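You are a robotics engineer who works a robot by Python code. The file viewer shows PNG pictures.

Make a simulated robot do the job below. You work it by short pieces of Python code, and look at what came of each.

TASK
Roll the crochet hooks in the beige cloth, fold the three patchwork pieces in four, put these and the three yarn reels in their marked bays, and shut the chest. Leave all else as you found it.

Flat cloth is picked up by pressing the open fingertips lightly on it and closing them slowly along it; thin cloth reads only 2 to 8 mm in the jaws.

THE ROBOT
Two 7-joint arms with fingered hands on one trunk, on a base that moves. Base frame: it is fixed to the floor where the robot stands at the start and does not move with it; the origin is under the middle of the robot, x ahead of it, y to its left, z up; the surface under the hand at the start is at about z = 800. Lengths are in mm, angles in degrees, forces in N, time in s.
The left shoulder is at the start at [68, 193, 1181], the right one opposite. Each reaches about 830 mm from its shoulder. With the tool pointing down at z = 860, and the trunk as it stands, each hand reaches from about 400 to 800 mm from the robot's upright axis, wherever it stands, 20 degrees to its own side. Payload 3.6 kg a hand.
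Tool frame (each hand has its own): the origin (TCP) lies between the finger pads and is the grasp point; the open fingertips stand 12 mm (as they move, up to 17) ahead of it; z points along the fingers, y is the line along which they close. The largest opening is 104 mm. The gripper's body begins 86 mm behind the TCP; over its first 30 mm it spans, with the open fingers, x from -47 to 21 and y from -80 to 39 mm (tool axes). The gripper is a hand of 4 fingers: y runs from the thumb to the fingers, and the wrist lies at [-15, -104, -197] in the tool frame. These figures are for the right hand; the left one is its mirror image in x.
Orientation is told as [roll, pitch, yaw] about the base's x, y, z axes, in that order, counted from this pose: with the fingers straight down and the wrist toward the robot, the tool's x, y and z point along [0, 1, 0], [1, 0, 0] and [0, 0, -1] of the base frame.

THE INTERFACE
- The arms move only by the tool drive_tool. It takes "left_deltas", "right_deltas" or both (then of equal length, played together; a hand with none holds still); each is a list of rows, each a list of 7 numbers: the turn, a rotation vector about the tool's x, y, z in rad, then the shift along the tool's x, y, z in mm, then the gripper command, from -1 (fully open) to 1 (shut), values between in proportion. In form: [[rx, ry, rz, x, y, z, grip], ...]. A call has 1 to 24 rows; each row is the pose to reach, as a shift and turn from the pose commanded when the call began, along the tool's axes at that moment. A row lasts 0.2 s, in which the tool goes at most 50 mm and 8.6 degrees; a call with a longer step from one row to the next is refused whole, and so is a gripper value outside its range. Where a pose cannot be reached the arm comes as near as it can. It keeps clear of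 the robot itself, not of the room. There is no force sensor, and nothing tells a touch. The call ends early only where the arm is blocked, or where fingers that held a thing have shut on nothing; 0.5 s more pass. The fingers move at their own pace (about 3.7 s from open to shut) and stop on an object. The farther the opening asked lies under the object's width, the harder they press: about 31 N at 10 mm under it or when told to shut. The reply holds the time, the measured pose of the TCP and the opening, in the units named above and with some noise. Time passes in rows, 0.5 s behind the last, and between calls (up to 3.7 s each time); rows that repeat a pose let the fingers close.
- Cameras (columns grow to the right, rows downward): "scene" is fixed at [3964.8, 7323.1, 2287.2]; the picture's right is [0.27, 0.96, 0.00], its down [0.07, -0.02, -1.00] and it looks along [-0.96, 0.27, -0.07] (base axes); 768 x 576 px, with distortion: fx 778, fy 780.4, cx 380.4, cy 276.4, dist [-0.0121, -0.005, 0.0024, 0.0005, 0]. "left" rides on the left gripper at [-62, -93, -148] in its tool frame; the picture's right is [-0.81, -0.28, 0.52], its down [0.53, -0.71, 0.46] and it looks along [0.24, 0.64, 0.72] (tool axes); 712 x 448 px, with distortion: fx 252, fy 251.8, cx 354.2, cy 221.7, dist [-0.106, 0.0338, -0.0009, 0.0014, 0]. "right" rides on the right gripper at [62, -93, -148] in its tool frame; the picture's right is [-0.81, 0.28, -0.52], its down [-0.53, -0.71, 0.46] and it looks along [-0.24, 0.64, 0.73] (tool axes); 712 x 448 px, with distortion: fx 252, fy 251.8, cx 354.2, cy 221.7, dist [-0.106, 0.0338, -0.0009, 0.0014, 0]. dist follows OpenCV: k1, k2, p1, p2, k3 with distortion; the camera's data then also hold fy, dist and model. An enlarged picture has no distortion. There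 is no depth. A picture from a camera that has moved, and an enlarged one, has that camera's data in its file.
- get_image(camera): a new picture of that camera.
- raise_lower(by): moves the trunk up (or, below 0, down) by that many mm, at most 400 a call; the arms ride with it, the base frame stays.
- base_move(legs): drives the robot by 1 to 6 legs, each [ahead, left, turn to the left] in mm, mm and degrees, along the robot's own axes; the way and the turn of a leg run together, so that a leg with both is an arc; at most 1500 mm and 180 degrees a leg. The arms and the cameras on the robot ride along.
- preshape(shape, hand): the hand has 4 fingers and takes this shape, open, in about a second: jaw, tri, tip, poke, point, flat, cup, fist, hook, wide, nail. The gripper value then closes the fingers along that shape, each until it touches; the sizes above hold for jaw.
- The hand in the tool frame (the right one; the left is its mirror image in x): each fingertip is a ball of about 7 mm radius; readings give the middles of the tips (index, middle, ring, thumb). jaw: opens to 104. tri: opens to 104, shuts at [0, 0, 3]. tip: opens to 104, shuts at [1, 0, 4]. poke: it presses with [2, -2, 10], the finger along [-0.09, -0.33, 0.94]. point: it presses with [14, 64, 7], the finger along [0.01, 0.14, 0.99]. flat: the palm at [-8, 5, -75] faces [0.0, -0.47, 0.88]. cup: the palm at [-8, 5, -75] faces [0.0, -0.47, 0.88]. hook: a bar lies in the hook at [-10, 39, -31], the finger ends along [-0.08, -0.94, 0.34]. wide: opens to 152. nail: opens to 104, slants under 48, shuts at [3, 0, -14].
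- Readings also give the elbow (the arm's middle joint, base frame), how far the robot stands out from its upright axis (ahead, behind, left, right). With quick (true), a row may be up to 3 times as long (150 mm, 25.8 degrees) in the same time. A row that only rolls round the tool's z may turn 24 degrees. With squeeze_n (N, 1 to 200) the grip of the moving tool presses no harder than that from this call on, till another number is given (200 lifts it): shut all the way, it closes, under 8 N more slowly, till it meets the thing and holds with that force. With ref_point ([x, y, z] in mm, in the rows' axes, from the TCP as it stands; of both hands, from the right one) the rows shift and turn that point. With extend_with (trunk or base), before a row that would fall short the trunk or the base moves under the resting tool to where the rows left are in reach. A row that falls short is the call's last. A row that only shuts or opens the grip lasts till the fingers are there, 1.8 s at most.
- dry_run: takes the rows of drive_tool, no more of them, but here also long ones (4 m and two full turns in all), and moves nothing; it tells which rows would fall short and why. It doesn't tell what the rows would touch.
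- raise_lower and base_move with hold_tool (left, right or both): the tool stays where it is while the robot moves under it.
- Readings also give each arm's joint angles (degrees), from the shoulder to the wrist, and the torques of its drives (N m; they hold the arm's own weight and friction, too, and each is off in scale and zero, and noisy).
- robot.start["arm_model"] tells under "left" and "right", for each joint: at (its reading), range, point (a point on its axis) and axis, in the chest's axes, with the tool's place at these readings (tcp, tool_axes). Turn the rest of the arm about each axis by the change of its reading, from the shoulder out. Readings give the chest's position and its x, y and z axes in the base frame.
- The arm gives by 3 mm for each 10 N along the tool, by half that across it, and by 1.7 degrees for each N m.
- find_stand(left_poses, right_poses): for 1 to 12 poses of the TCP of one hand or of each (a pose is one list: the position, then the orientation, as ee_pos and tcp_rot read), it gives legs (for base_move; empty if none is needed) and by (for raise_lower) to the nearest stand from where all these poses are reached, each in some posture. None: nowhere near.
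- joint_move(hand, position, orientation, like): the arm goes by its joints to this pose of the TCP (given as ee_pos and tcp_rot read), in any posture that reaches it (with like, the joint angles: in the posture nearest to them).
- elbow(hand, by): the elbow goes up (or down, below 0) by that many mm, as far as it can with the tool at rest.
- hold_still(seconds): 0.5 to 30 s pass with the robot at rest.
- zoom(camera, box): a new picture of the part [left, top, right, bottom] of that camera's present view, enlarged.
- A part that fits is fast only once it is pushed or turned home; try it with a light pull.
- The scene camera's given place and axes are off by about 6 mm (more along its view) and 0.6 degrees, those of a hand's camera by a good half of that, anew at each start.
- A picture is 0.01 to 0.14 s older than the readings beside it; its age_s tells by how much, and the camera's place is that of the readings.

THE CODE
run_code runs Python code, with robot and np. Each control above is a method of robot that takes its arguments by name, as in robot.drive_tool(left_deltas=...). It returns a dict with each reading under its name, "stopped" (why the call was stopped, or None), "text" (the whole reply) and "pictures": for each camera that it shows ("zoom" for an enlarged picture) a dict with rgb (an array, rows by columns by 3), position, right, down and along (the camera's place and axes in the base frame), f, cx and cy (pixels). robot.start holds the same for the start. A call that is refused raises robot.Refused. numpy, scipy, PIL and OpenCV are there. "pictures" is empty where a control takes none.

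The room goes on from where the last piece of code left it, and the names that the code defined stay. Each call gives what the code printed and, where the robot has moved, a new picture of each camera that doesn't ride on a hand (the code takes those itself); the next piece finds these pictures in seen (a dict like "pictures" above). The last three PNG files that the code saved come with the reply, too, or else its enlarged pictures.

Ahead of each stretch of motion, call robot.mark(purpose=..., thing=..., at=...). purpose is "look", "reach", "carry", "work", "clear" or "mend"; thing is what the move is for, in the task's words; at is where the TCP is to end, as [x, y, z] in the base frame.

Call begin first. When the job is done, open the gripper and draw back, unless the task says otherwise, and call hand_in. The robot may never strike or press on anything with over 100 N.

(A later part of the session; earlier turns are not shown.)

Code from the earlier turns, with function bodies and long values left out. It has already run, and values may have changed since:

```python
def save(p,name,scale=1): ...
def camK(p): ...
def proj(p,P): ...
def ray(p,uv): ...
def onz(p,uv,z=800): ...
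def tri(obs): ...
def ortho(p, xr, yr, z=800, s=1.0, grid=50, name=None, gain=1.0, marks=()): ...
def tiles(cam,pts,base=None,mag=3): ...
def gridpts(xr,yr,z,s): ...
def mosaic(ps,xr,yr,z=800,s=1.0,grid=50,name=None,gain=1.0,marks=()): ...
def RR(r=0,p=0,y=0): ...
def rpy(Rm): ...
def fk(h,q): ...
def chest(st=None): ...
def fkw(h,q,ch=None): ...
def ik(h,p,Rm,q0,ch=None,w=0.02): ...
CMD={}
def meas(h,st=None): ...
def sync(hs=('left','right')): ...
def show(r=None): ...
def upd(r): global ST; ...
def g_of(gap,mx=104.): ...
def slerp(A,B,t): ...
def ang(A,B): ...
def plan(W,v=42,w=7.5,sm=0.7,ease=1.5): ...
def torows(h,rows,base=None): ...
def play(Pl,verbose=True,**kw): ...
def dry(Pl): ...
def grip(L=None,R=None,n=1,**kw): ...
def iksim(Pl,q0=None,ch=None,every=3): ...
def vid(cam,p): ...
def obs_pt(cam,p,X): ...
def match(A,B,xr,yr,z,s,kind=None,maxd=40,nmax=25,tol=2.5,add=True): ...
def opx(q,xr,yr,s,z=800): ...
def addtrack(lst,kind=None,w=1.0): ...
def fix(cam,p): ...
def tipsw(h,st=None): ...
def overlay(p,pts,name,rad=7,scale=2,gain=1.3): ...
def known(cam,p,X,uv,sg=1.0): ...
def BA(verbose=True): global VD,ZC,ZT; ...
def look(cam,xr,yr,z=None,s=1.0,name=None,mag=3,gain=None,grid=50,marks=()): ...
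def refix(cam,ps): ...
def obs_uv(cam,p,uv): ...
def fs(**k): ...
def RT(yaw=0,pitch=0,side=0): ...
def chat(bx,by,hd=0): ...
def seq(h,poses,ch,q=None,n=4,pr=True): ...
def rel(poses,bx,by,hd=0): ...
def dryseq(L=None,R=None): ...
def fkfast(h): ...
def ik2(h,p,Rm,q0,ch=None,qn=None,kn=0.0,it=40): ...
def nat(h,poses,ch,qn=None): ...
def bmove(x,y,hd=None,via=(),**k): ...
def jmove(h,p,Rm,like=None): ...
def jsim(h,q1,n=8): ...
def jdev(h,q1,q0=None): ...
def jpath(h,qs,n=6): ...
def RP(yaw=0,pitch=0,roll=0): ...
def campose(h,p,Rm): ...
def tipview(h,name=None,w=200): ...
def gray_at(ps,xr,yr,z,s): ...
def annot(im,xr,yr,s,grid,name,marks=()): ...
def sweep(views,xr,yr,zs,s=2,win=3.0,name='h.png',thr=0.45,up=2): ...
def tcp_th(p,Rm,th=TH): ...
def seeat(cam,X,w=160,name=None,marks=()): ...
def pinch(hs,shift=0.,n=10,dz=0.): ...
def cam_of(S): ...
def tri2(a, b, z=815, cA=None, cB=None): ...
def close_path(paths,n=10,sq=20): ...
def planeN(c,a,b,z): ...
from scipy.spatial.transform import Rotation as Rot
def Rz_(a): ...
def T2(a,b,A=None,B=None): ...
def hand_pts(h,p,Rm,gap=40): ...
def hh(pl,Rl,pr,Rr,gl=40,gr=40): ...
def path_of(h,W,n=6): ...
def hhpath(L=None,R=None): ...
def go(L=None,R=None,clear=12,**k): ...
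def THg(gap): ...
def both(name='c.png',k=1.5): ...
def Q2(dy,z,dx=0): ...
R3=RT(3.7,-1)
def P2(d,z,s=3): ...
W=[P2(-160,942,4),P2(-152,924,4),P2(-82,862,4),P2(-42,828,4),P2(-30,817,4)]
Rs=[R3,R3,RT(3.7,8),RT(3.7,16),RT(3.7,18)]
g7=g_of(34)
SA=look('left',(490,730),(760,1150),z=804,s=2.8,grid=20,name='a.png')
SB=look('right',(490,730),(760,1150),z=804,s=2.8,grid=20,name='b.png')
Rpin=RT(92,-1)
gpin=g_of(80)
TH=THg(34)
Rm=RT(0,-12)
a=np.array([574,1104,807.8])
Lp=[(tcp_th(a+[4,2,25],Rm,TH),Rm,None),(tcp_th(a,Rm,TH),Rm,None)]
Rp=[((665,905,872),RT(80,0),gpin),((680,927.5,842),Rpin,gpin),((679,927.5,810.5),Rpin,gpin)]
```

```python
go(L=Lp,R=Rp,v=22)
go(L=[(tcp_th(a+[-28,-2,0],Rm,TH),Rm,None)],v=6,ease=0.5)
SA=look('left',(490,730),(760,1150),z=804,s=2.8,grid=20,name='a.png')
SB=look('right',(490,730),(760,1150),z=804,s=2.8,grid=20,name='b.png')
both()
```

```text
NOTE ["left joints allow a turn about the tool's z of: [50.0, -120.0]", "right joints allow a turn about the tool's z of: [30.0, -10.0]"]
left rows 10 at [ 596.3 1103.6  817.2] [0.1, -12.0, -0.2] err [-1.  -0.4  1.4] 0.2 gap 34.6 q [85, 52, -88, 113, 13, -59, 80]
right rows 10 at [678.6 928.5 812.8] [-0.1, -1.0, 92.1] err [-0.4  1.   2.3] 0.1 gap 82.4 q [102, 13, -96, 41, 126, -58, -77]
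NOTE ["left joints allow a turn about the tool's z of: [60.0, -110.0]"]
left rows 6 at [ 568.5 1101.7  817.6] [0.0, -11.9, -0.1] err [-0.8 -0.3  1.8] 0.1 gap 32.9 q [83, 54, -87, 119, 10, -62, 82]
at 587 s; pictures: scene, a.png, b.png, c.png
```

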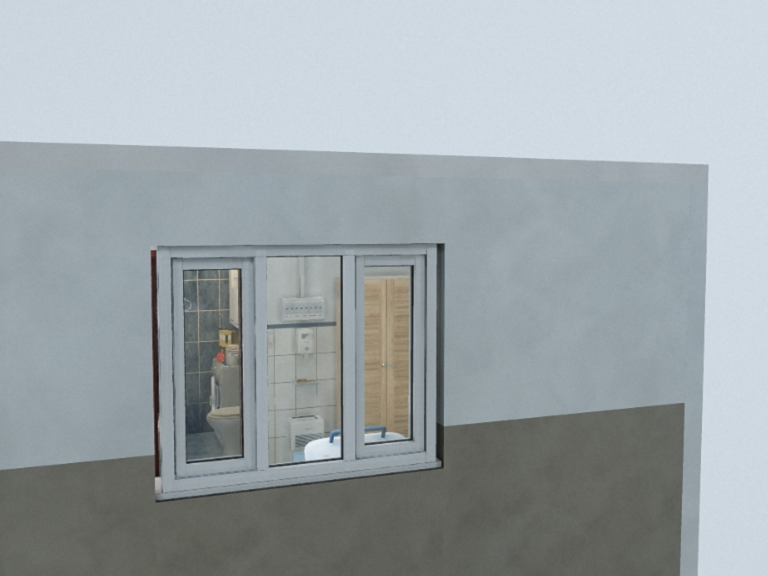

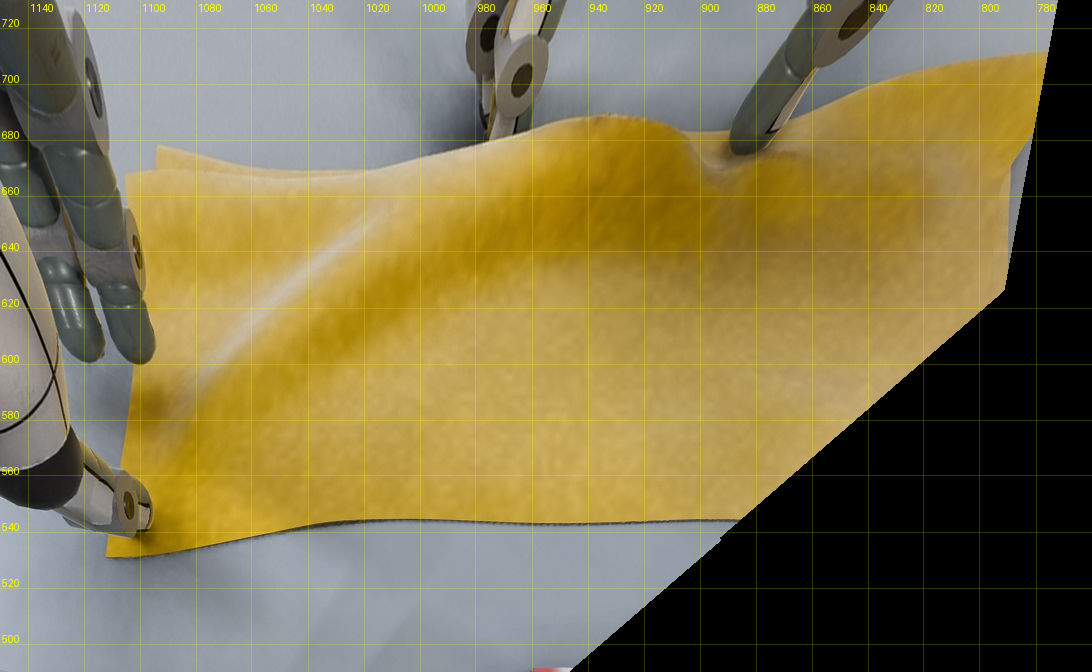

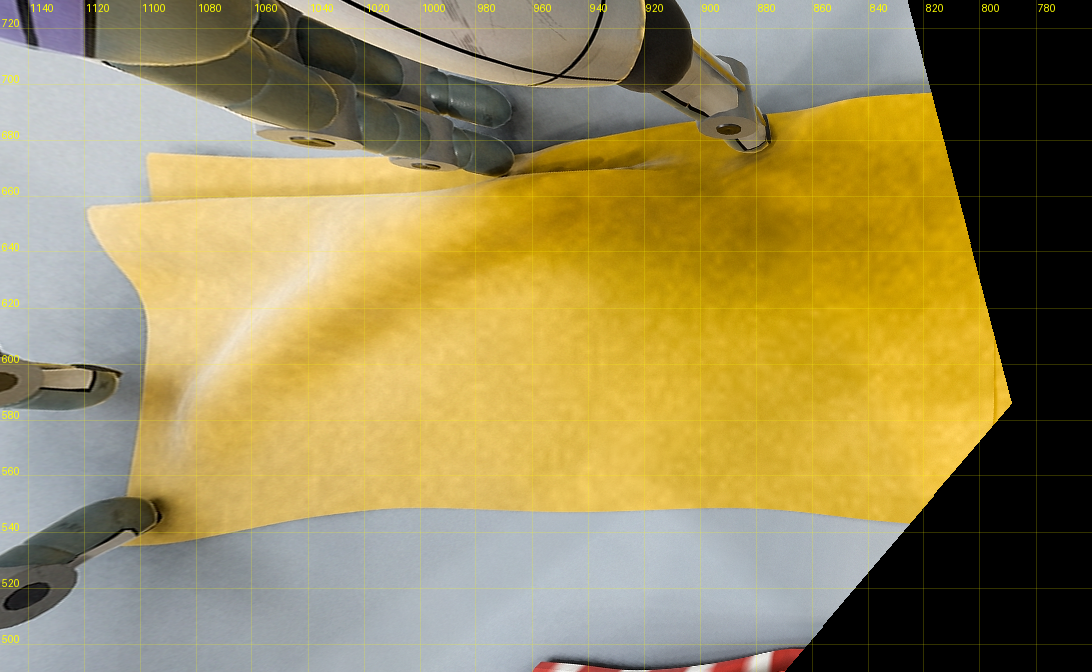

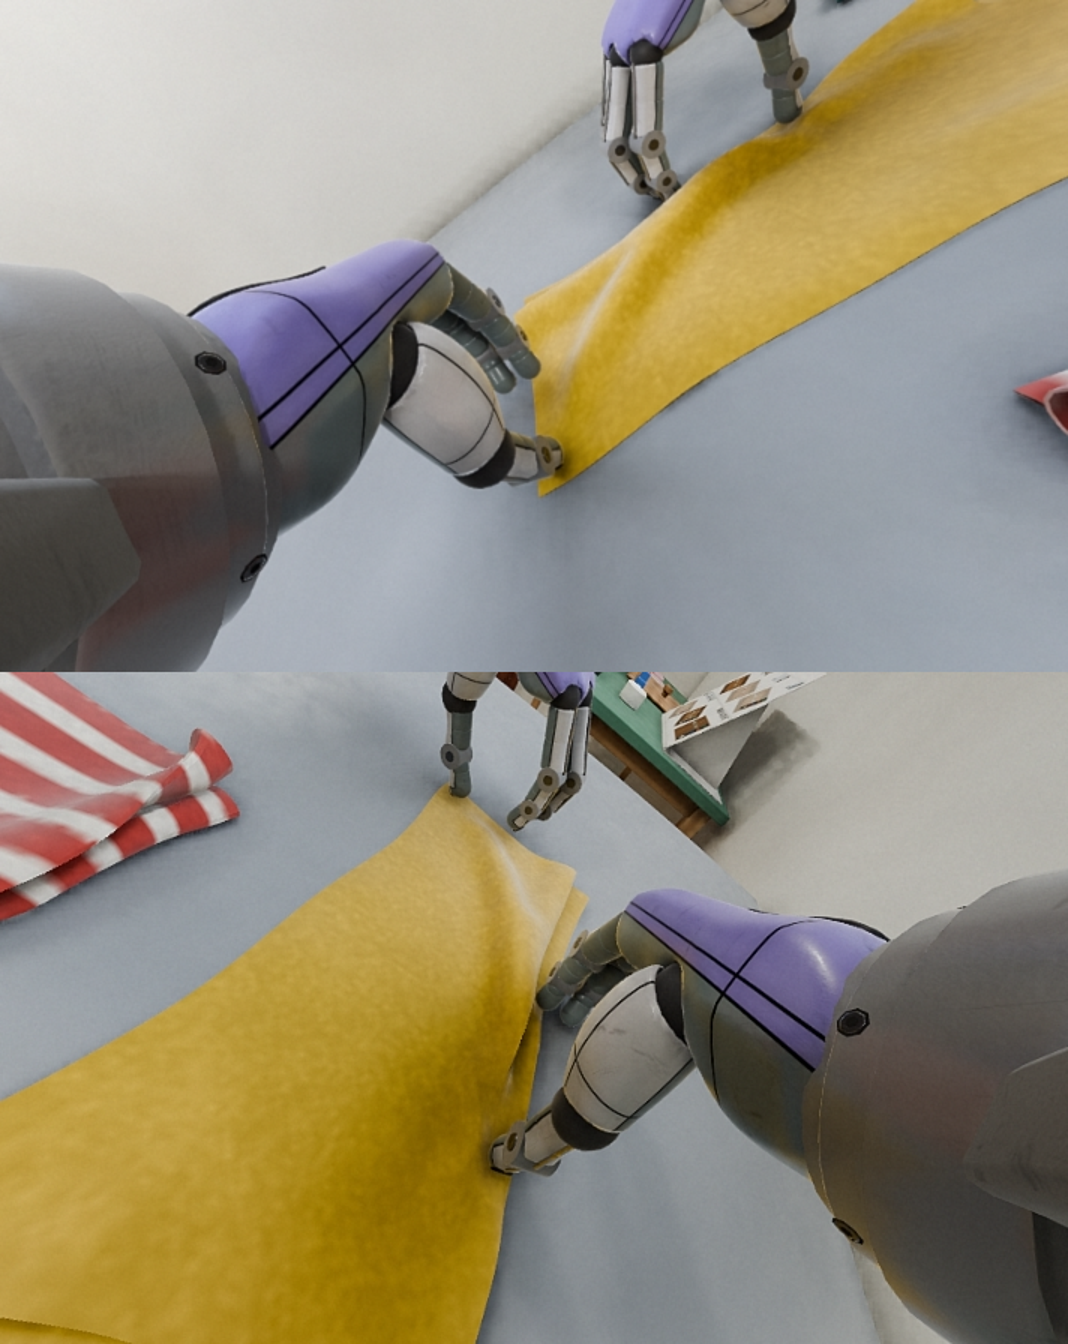

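```python
go(L=[(tcp_th(a+[-48,-3,0],Rm,TH),Rm,None)],v=6,ease=0.5)
g8=g_of(38)
RLa=RT(-88,-1); RRa=RT(88,-1)
Lp=[((548,1100,850),RT(-10,-8),g8),((540,1075,868),RT(-70,-1),g8),((538,1066,850),RLa,g8)]
Rp=[((678,927,855),Rpin,None),((590,860,868),RRa,g8),((555,840,850),RRa,g8)]
go(L=Lp,R=Rp,v=24)
SA=look('left',(470,720),(760,1150),z=803,s=2.8,grid=20,name='a.png')
SB=look('right',(470,720),(760,1150),z=803,s=2.8,grid=20,name='b.png')
both()
```

```text
NOTE ["left joints allow a turn about the tool's z of: [60.0, -100.0]"]
left rows 4 at [ 548.3 1101.   817.5] [0.1, -11.9, -0.1] err [-1.   0.   1.7] 0.2 gap 34.8 q [81, 56, -87, 123, 8, -65, 83]
NOTE ["left joints allow a turn about the tool's z of: [140.0, -30.0]", "right joints allow a turn about the tool's z of: [20.0, -150.0]"]
left rows 14 at [ 537.7 1066.   850.8] [0.1, -1.3, -88.0] err [-0.3  0.   0.8] 0.3 gap 35.9 q [104, 50, -95, 95, 114, -51, -61]
right rows 14 at [554.6 840.3 850.4] [-0.2, -1.0, 87.9] err [-0.4  0.3  0.4] 0.2 gap 38.9 q [111, 48, -106, 98, 112, -41, -50]
at 592 s; pictures: scene, a.png, b.png, c.png
```

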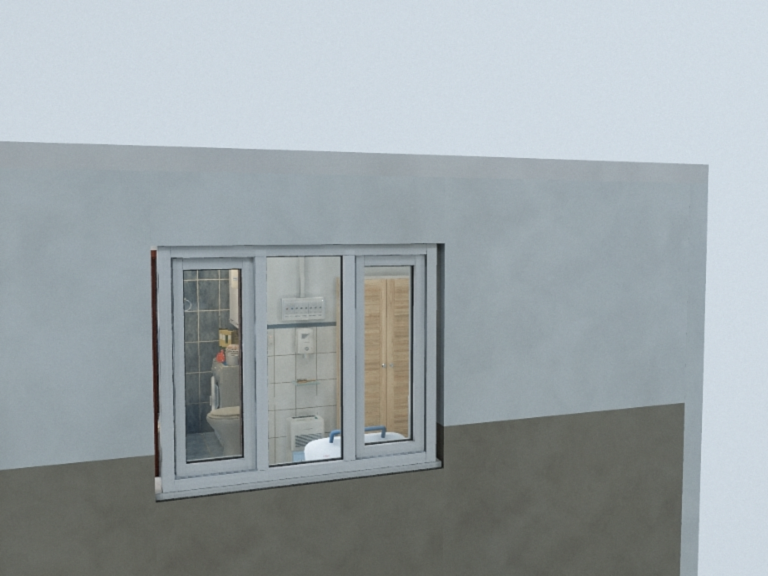

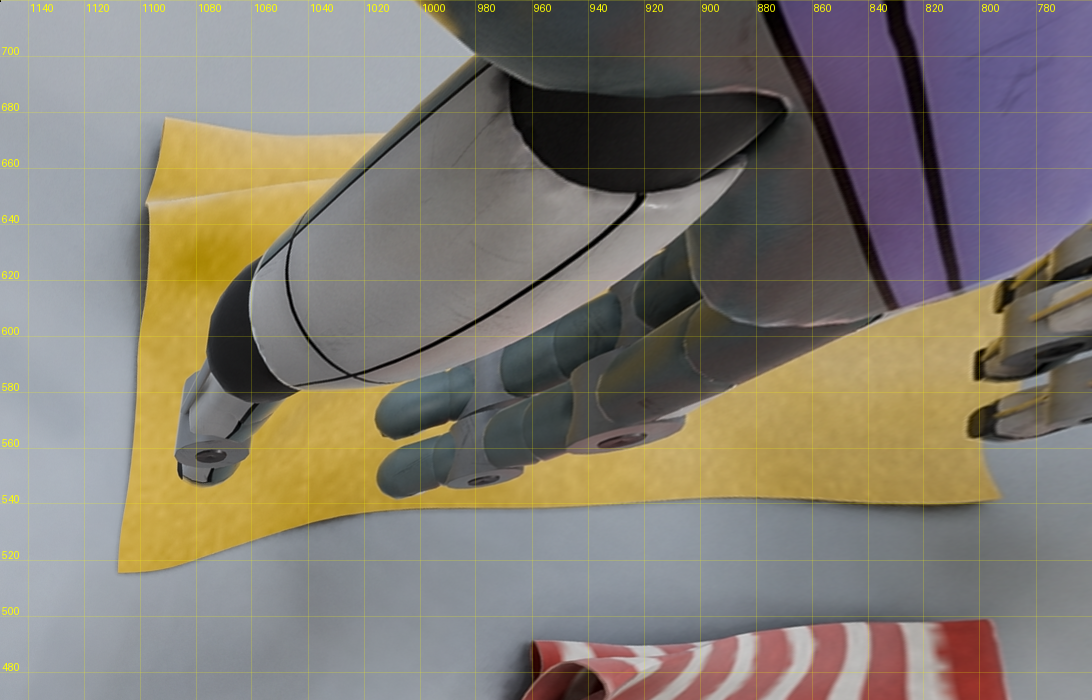

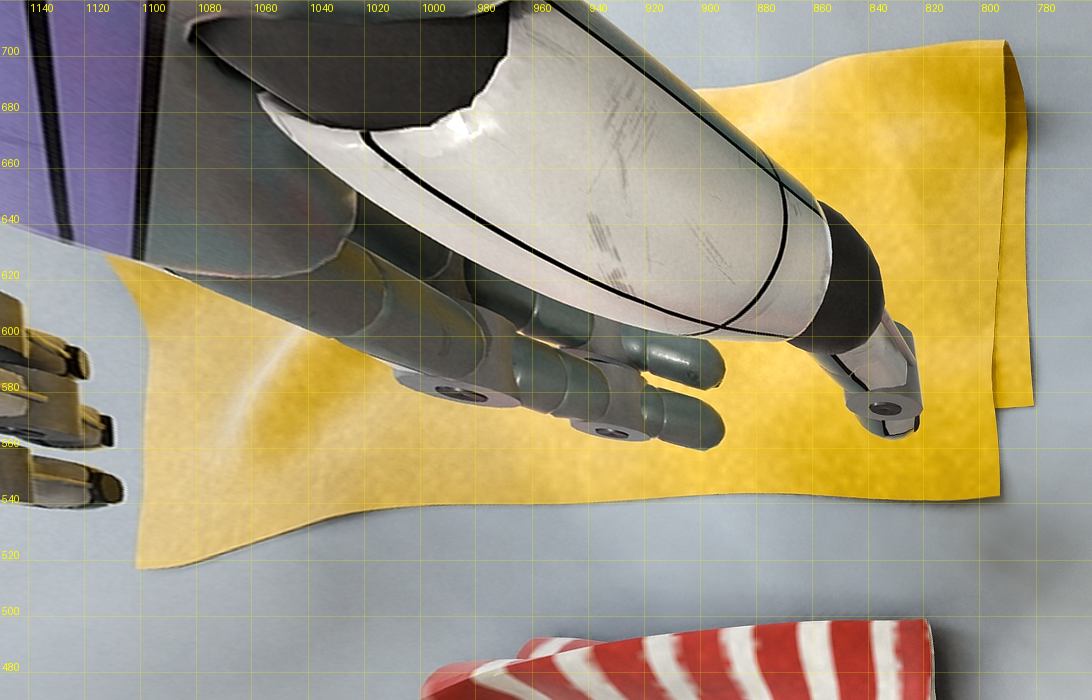

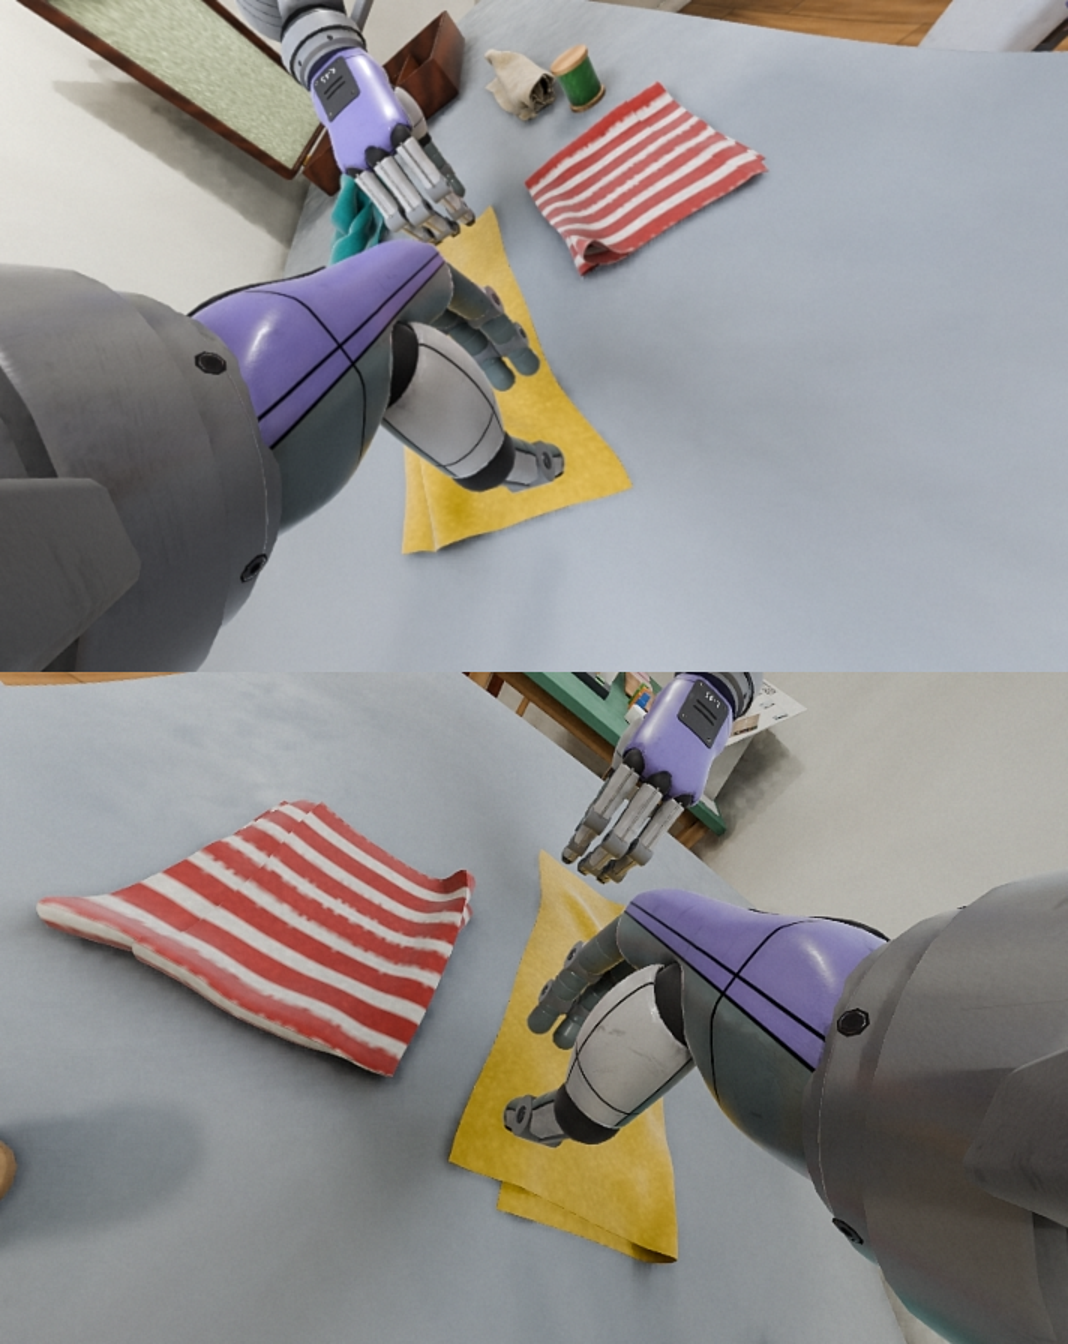

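```python
RLa=RT(-80,-1); RRa=RT(87,-1); g8=g_of(39)
aL=np.array([545,1066,809.]); aR=np.array([556.5,833,809.])
go(L=[(aL+[0,0,14],RLa,g8),(aL,RLa,None)],R=[(aR+[0,0,14],RRa,g8),(aR,RRa,None)],v=10)
close_path({'left':(aL+12*RLa[:,1]*[1,1,0],None),'right':(aR+12*RRa[:,1]*[1,1,0],None)},n=12,sq=15)
tipview('left',name='a.png',w=200); tipview('right',name='b.png',w=200)
```

```text
NOTE ["left joints allow a turn about the tool's z of: [140.0, -20.0]", "right joints allow a turn about the tool's z of: [10.0, -140.0]"]
left rows 6 at [ 545.  1065.7  812.1] [0.1, -0.8, -80.3] err [ 0.  -0.3  3.1] 0.4 gap 38.9 q [102, 49, -99, 94, 110, -43, -55]
right rows 6 at [556.3 833.3 812.7] [-0.2, -0.8, 86.9] err [-0.2  0.3  3.7] 0.3 gap 39.4 q [106, 47, -105, 95, 112, -39, -53]
left [547.2, 1054.3, 811.5] gap 7.8 [[-6.2, 8.7, 2.7], [10.7, 10.4, 2.8], [27.8, 7.1, 1.1], [-0.2, -5.8, 1.0]]
right [557.1, 844.7, 811.6] gap 7.3 [[6.3, 9.3, 2.6], [-9.7, 7.8, 2.8], [-28.2, 5.8, 0.8], [1.5, -2.8, -0.1]]
at 597 s; pictures: scene, a.png, b.png
```

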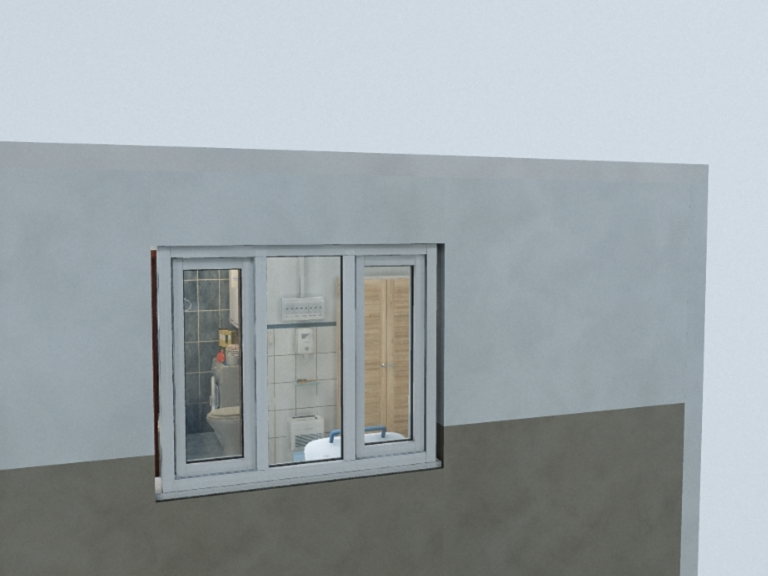

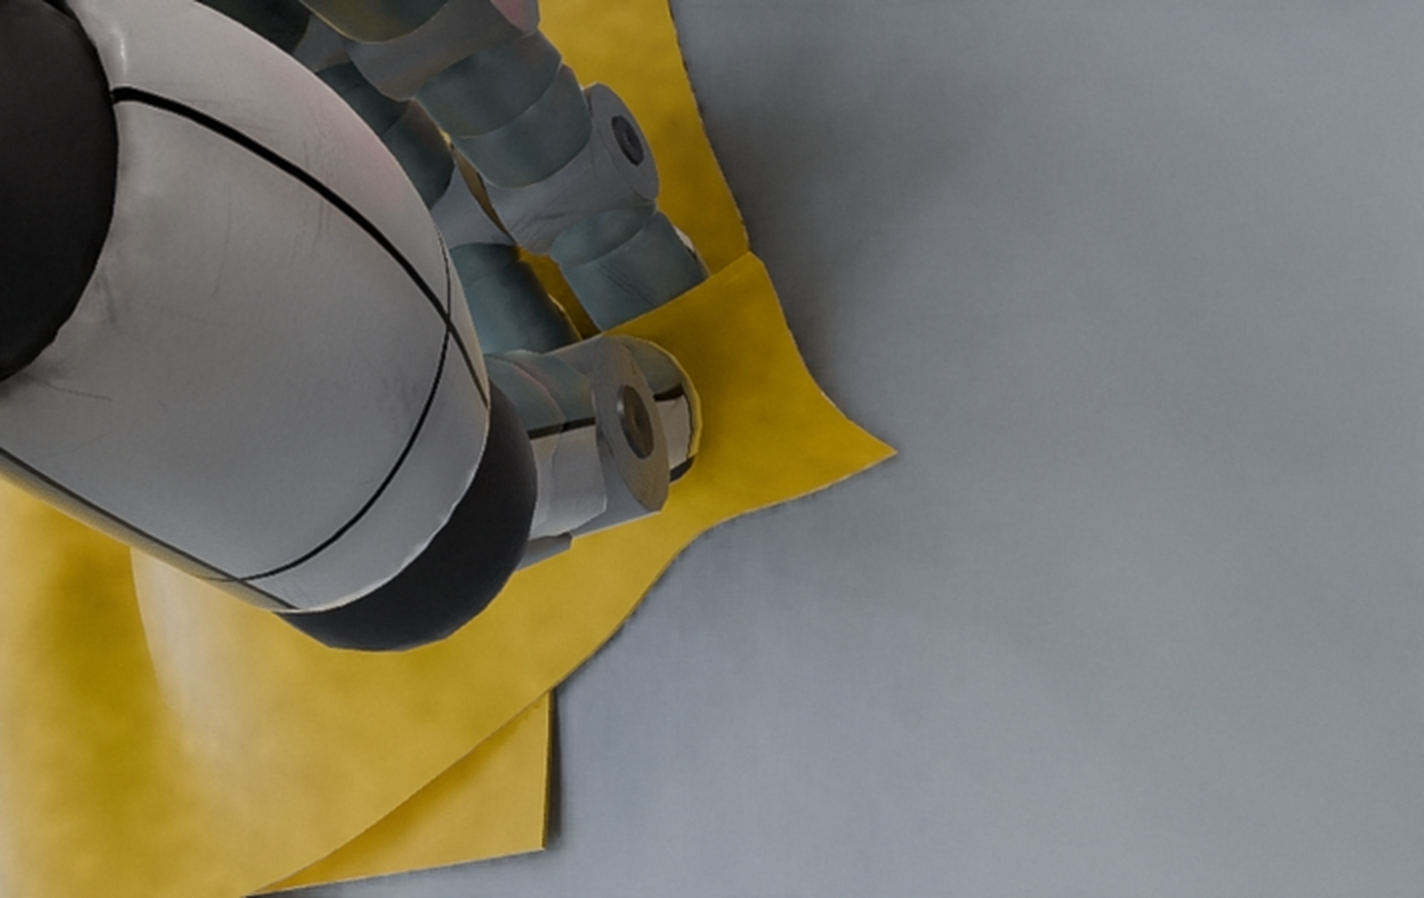

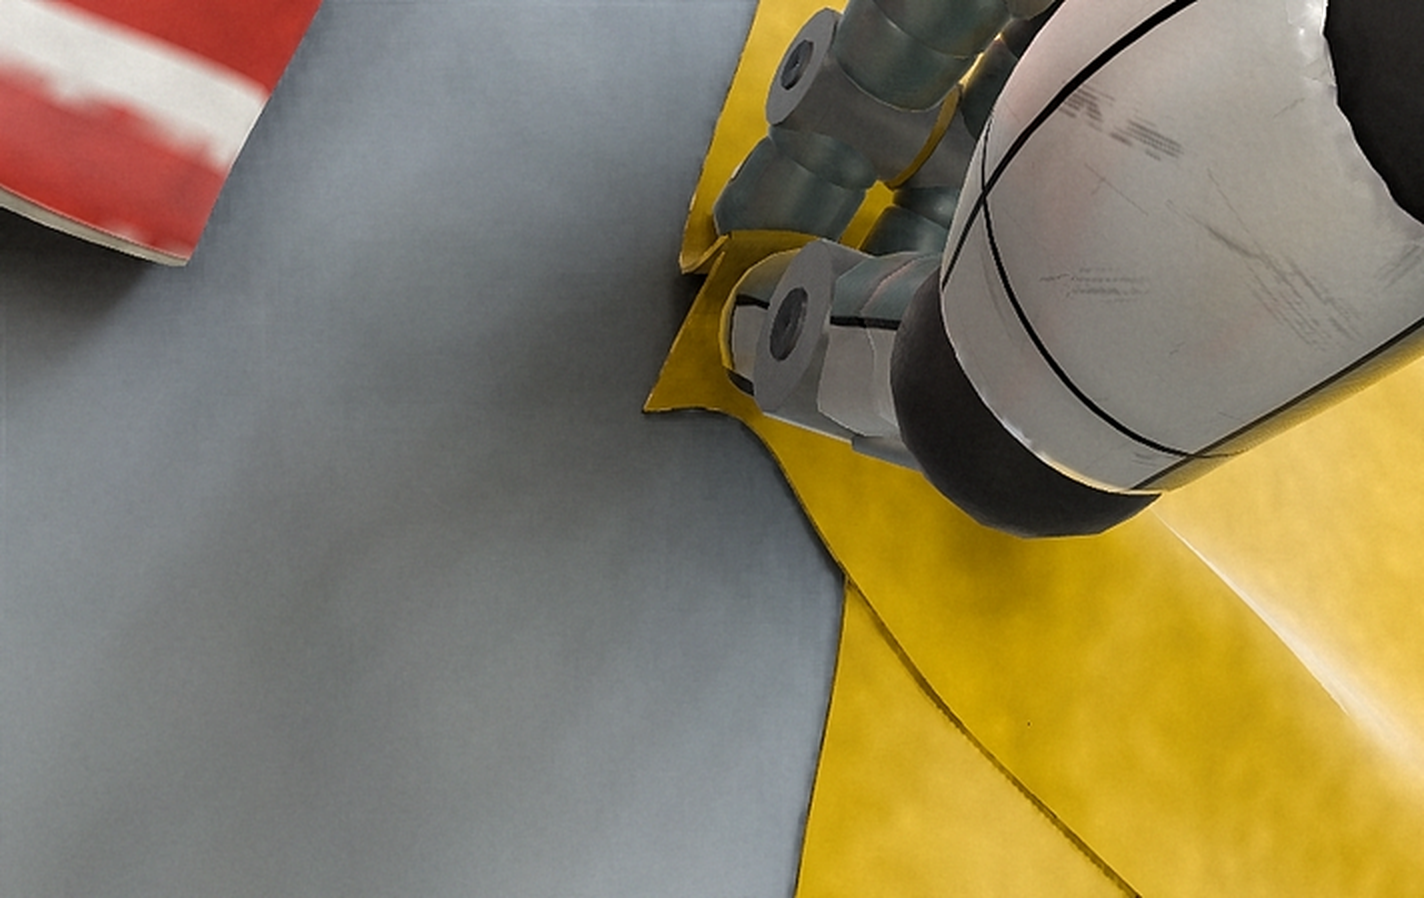

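```python
aL=CMD['left'][0].copy(); aR=CMD['right'][0].copy()
for X in (720,750,780):
    print(X); dryseq(L=[((620,1052,880),RLa),((X-10,1052,925),RLa)],R=[((630,840,880),RRa),((X,840,925),RRa)])
```

```text
720
every row is in reach
750
left hand would fall short: row 2 (row 2: the arm is stretched; short by 12.0 mm and 0.0 degrees; the last pose is in reach with the trunk moved by -50.0 mm; with extend_with the robot looks for a place from which the rows are in reach)
right hand would fall short: row 2 (row 2: the arm is stretched; short by 10.0 mm and 0.0 degrees; the last pose is in reach with the trunk moved by -50.0 mm; with extend_with the robot looks for a place from which the rows are in reach)
780
left hand would fall short: row 2 (row 2: the arm is stretched; short by 44.0 mm and 0.0 degrees; no clear posture reaches the last pose from here; it does with the base 100.0 mm ahead and 0.0 to the left; it does with the tool turned by [5.0, -30.0, 1.0] degrees about the base axes; with extend_with the robot looks for a place from which the rows are in reach)
right hand would fall short: row 2 (row 2: the arm is stretched; short by 42.0 mm and 0.0 degrees; no clear posture reaches the last pose from here; it does with the base 100.0 mm ahead and 0.0 to the left; it does with the tool turned by [-2.0, -30.0, -1.0] degrees about the base axes; with extend_with the robot looks for a place from which the rows are in reach)
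at 597 s; pictures: scene
```

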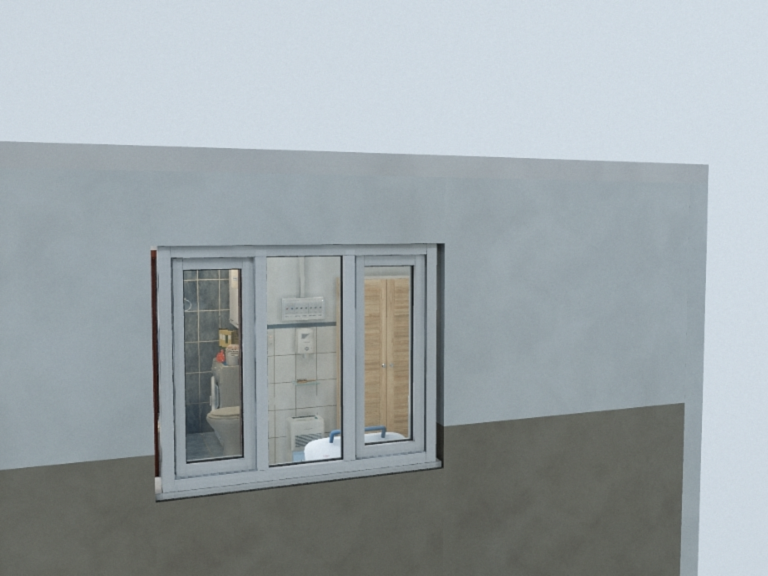

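```python
Ry=lambda d:Rot.from_euler('y',d,degrees=True).as_matrix()
RLa2=RT(-88,-1)
Lp=[((560,1052,845),RLa,None),((640,1048,915),RLa2,None),((715,1046,925),Ry(-12)@RLa2,None),((742,1046,915),Ry(-16)@RLa2,None)]
Rp=[((570,843,845),RRa,None),((650,839,912),RRa,None),((722,837,922),Ry(-12)@RRa,None),((748,837,912),Ry(-16)@RRa,None)]
go(L=Lp,R=Rp,v=16)
SA=look('left',(520,780),(750,1140),z=802,s=2.8,grid=20,name='a.png')
SB=look('right',(520,780),(750,1140),z=802,s=2.8,grid=20,name='b.png')
both()
```

```text
NOTE ["left joints allow a turn about the tool's z of: [10.0, -30.0]", "right joints allow a turn about the tool's z of: [30.0, -20.0]"]
left rows 18 at [ 740.9 1045.4  915.8] [16.1, -1.5, -88.5] err [-1.1 -0.6  0.8] 0.2 gap 3.0 q [109, 22, -87, 44, 120, -60, -86]
right rows 18 at [747.8 837.2 912.2] [-16.2, -1.8, 87.3] err [-0.2  0.2  0.2] 0.2 gap 3.5 q [111, 30, -93, 56, 120, -51, -76]
at 601 s; pictures: scene, a.png, b.png, c.png
```

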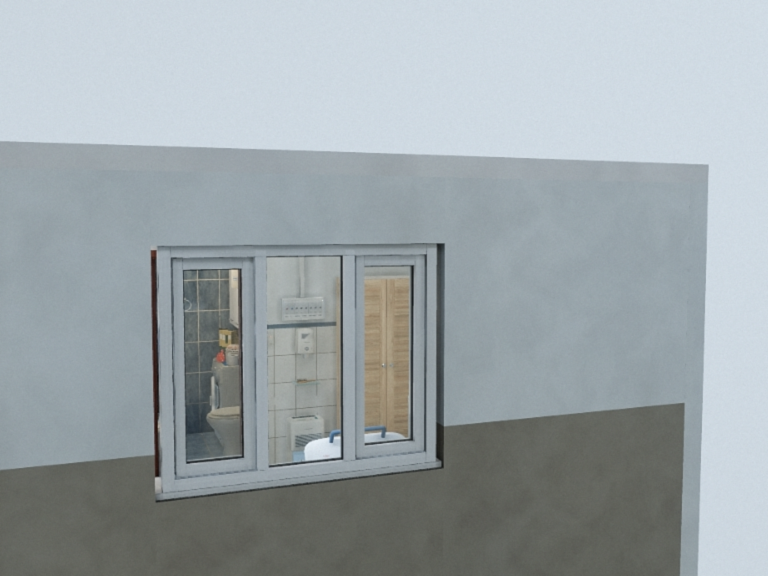

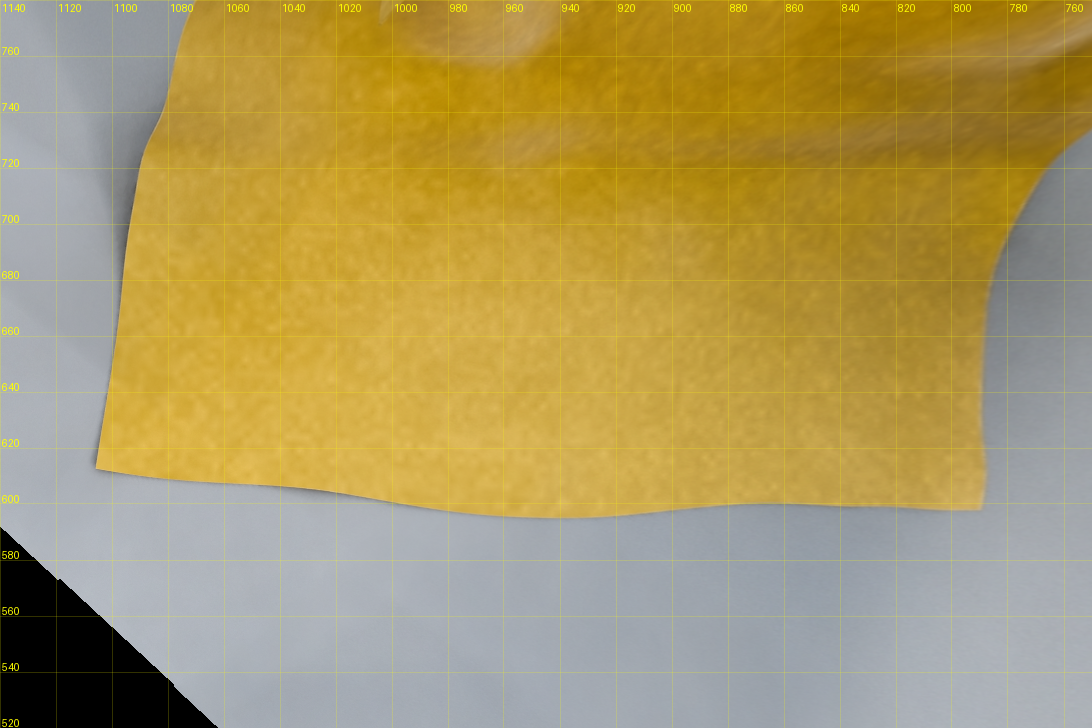

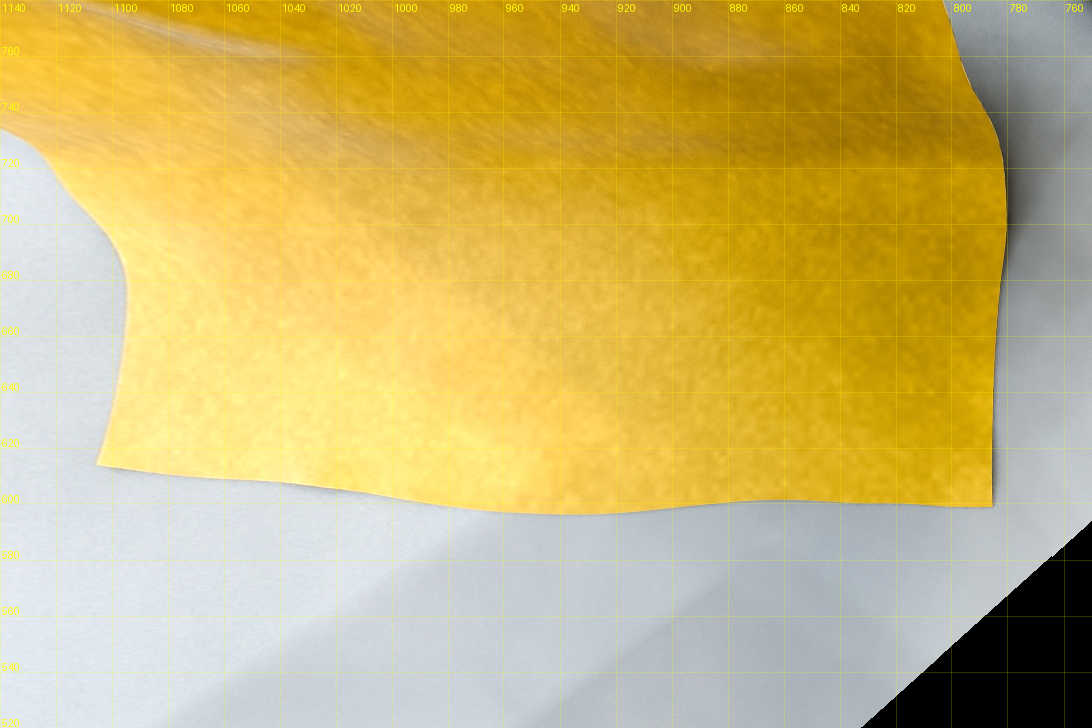

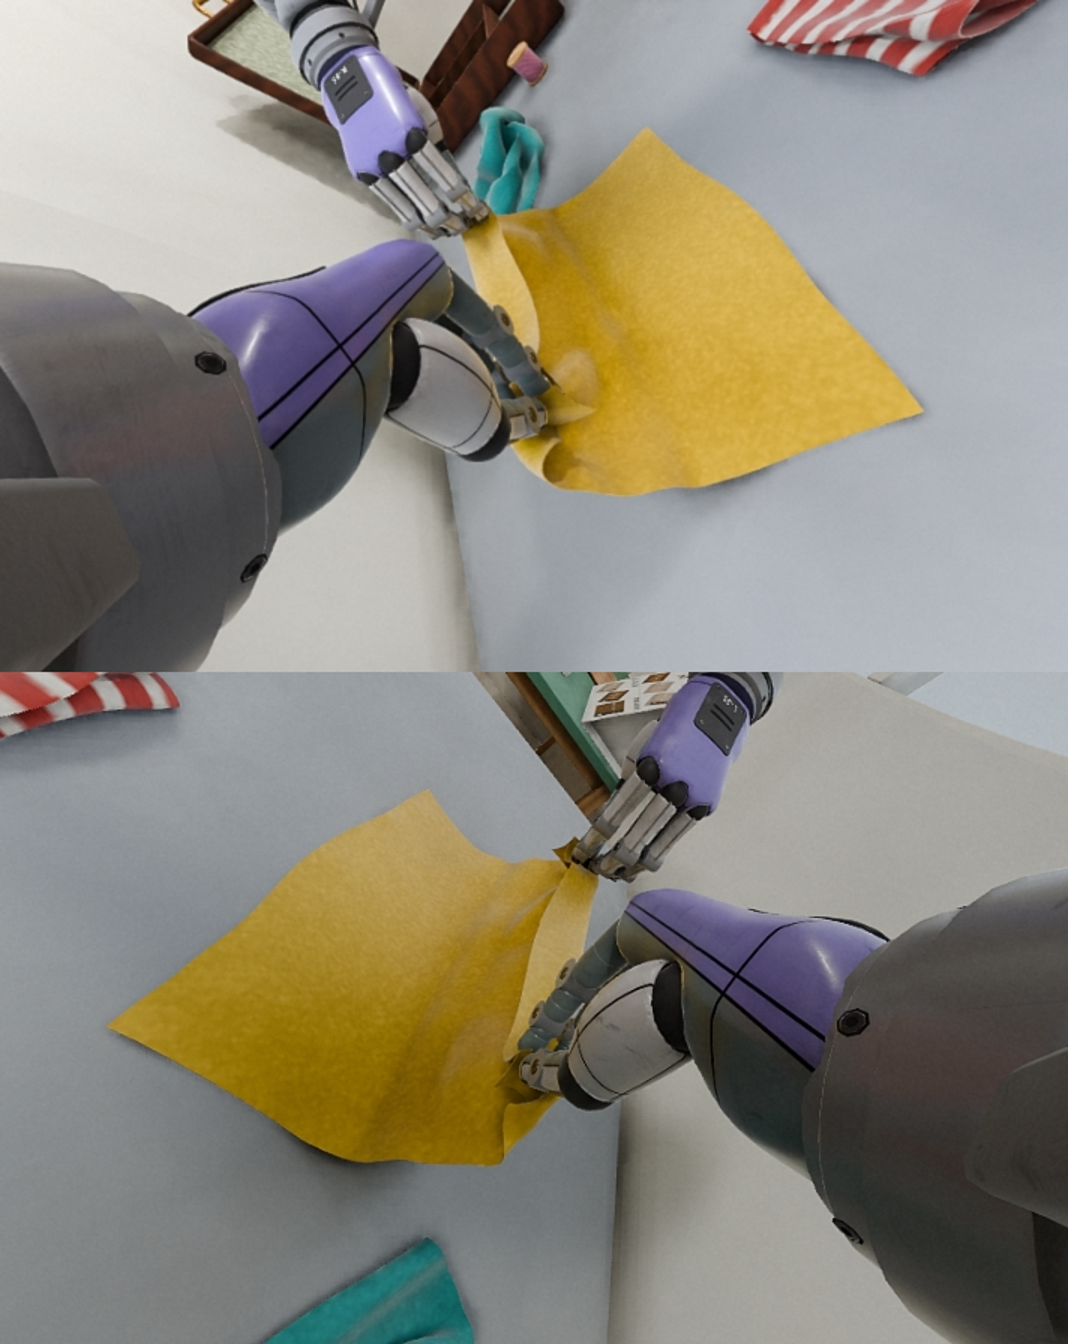

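```python
RLa2=RT(-90,-1); RRa2=RT(87,-1)
Lp=[((752,1049,884),Ry(-18)@RLa2,None),((715,1050,872),Ry(-12)@RLa2,None),((665,1051,842),Ry(-4)@RLa2,None),((642,1051,824),RLa2,None)]
Rp=[((745,840,884),Ry(-18)@RRa2,None),((700,841,872),Ry(-12)@RRa2,None),((645,842,842),Ry(-4)@RRa2,None),((620,842,824),RRa2,None)]
go(L=Lp,R=Rp,v=12)
SA=look('left',(540,800),(750,1140),z=803,s=2.8,grid=20,name='a.png')
SB=look('right',(540,800),(750,1140),z=803,s=2.8,grid=20,name='b.png')
both()
```

```text
NOTE ["left joints allow a turn about the tool's z of: [30.0, -40.0]", "right joints allow a turn about the tool's z of: [20.0, -70.0]"]
left rows 16 at [ 641.6 1050.9  824.5] [-0.2, -1.1, -89.9] err [-0.4 -0.1  0.5] 0.2 gap 3.0 q [101, 29, -90, 57, 121, -63, -79]
right rows 16 at [620.  842.4 824.8] [0.1, -1.1, 86.8] err [0.  0.4 0.8] 0.2 gap 3.5 q [105, 39, -100, 77, 120, -47, -62]
at 605 s; pictures: scene, a.png, b.png, c.png
```

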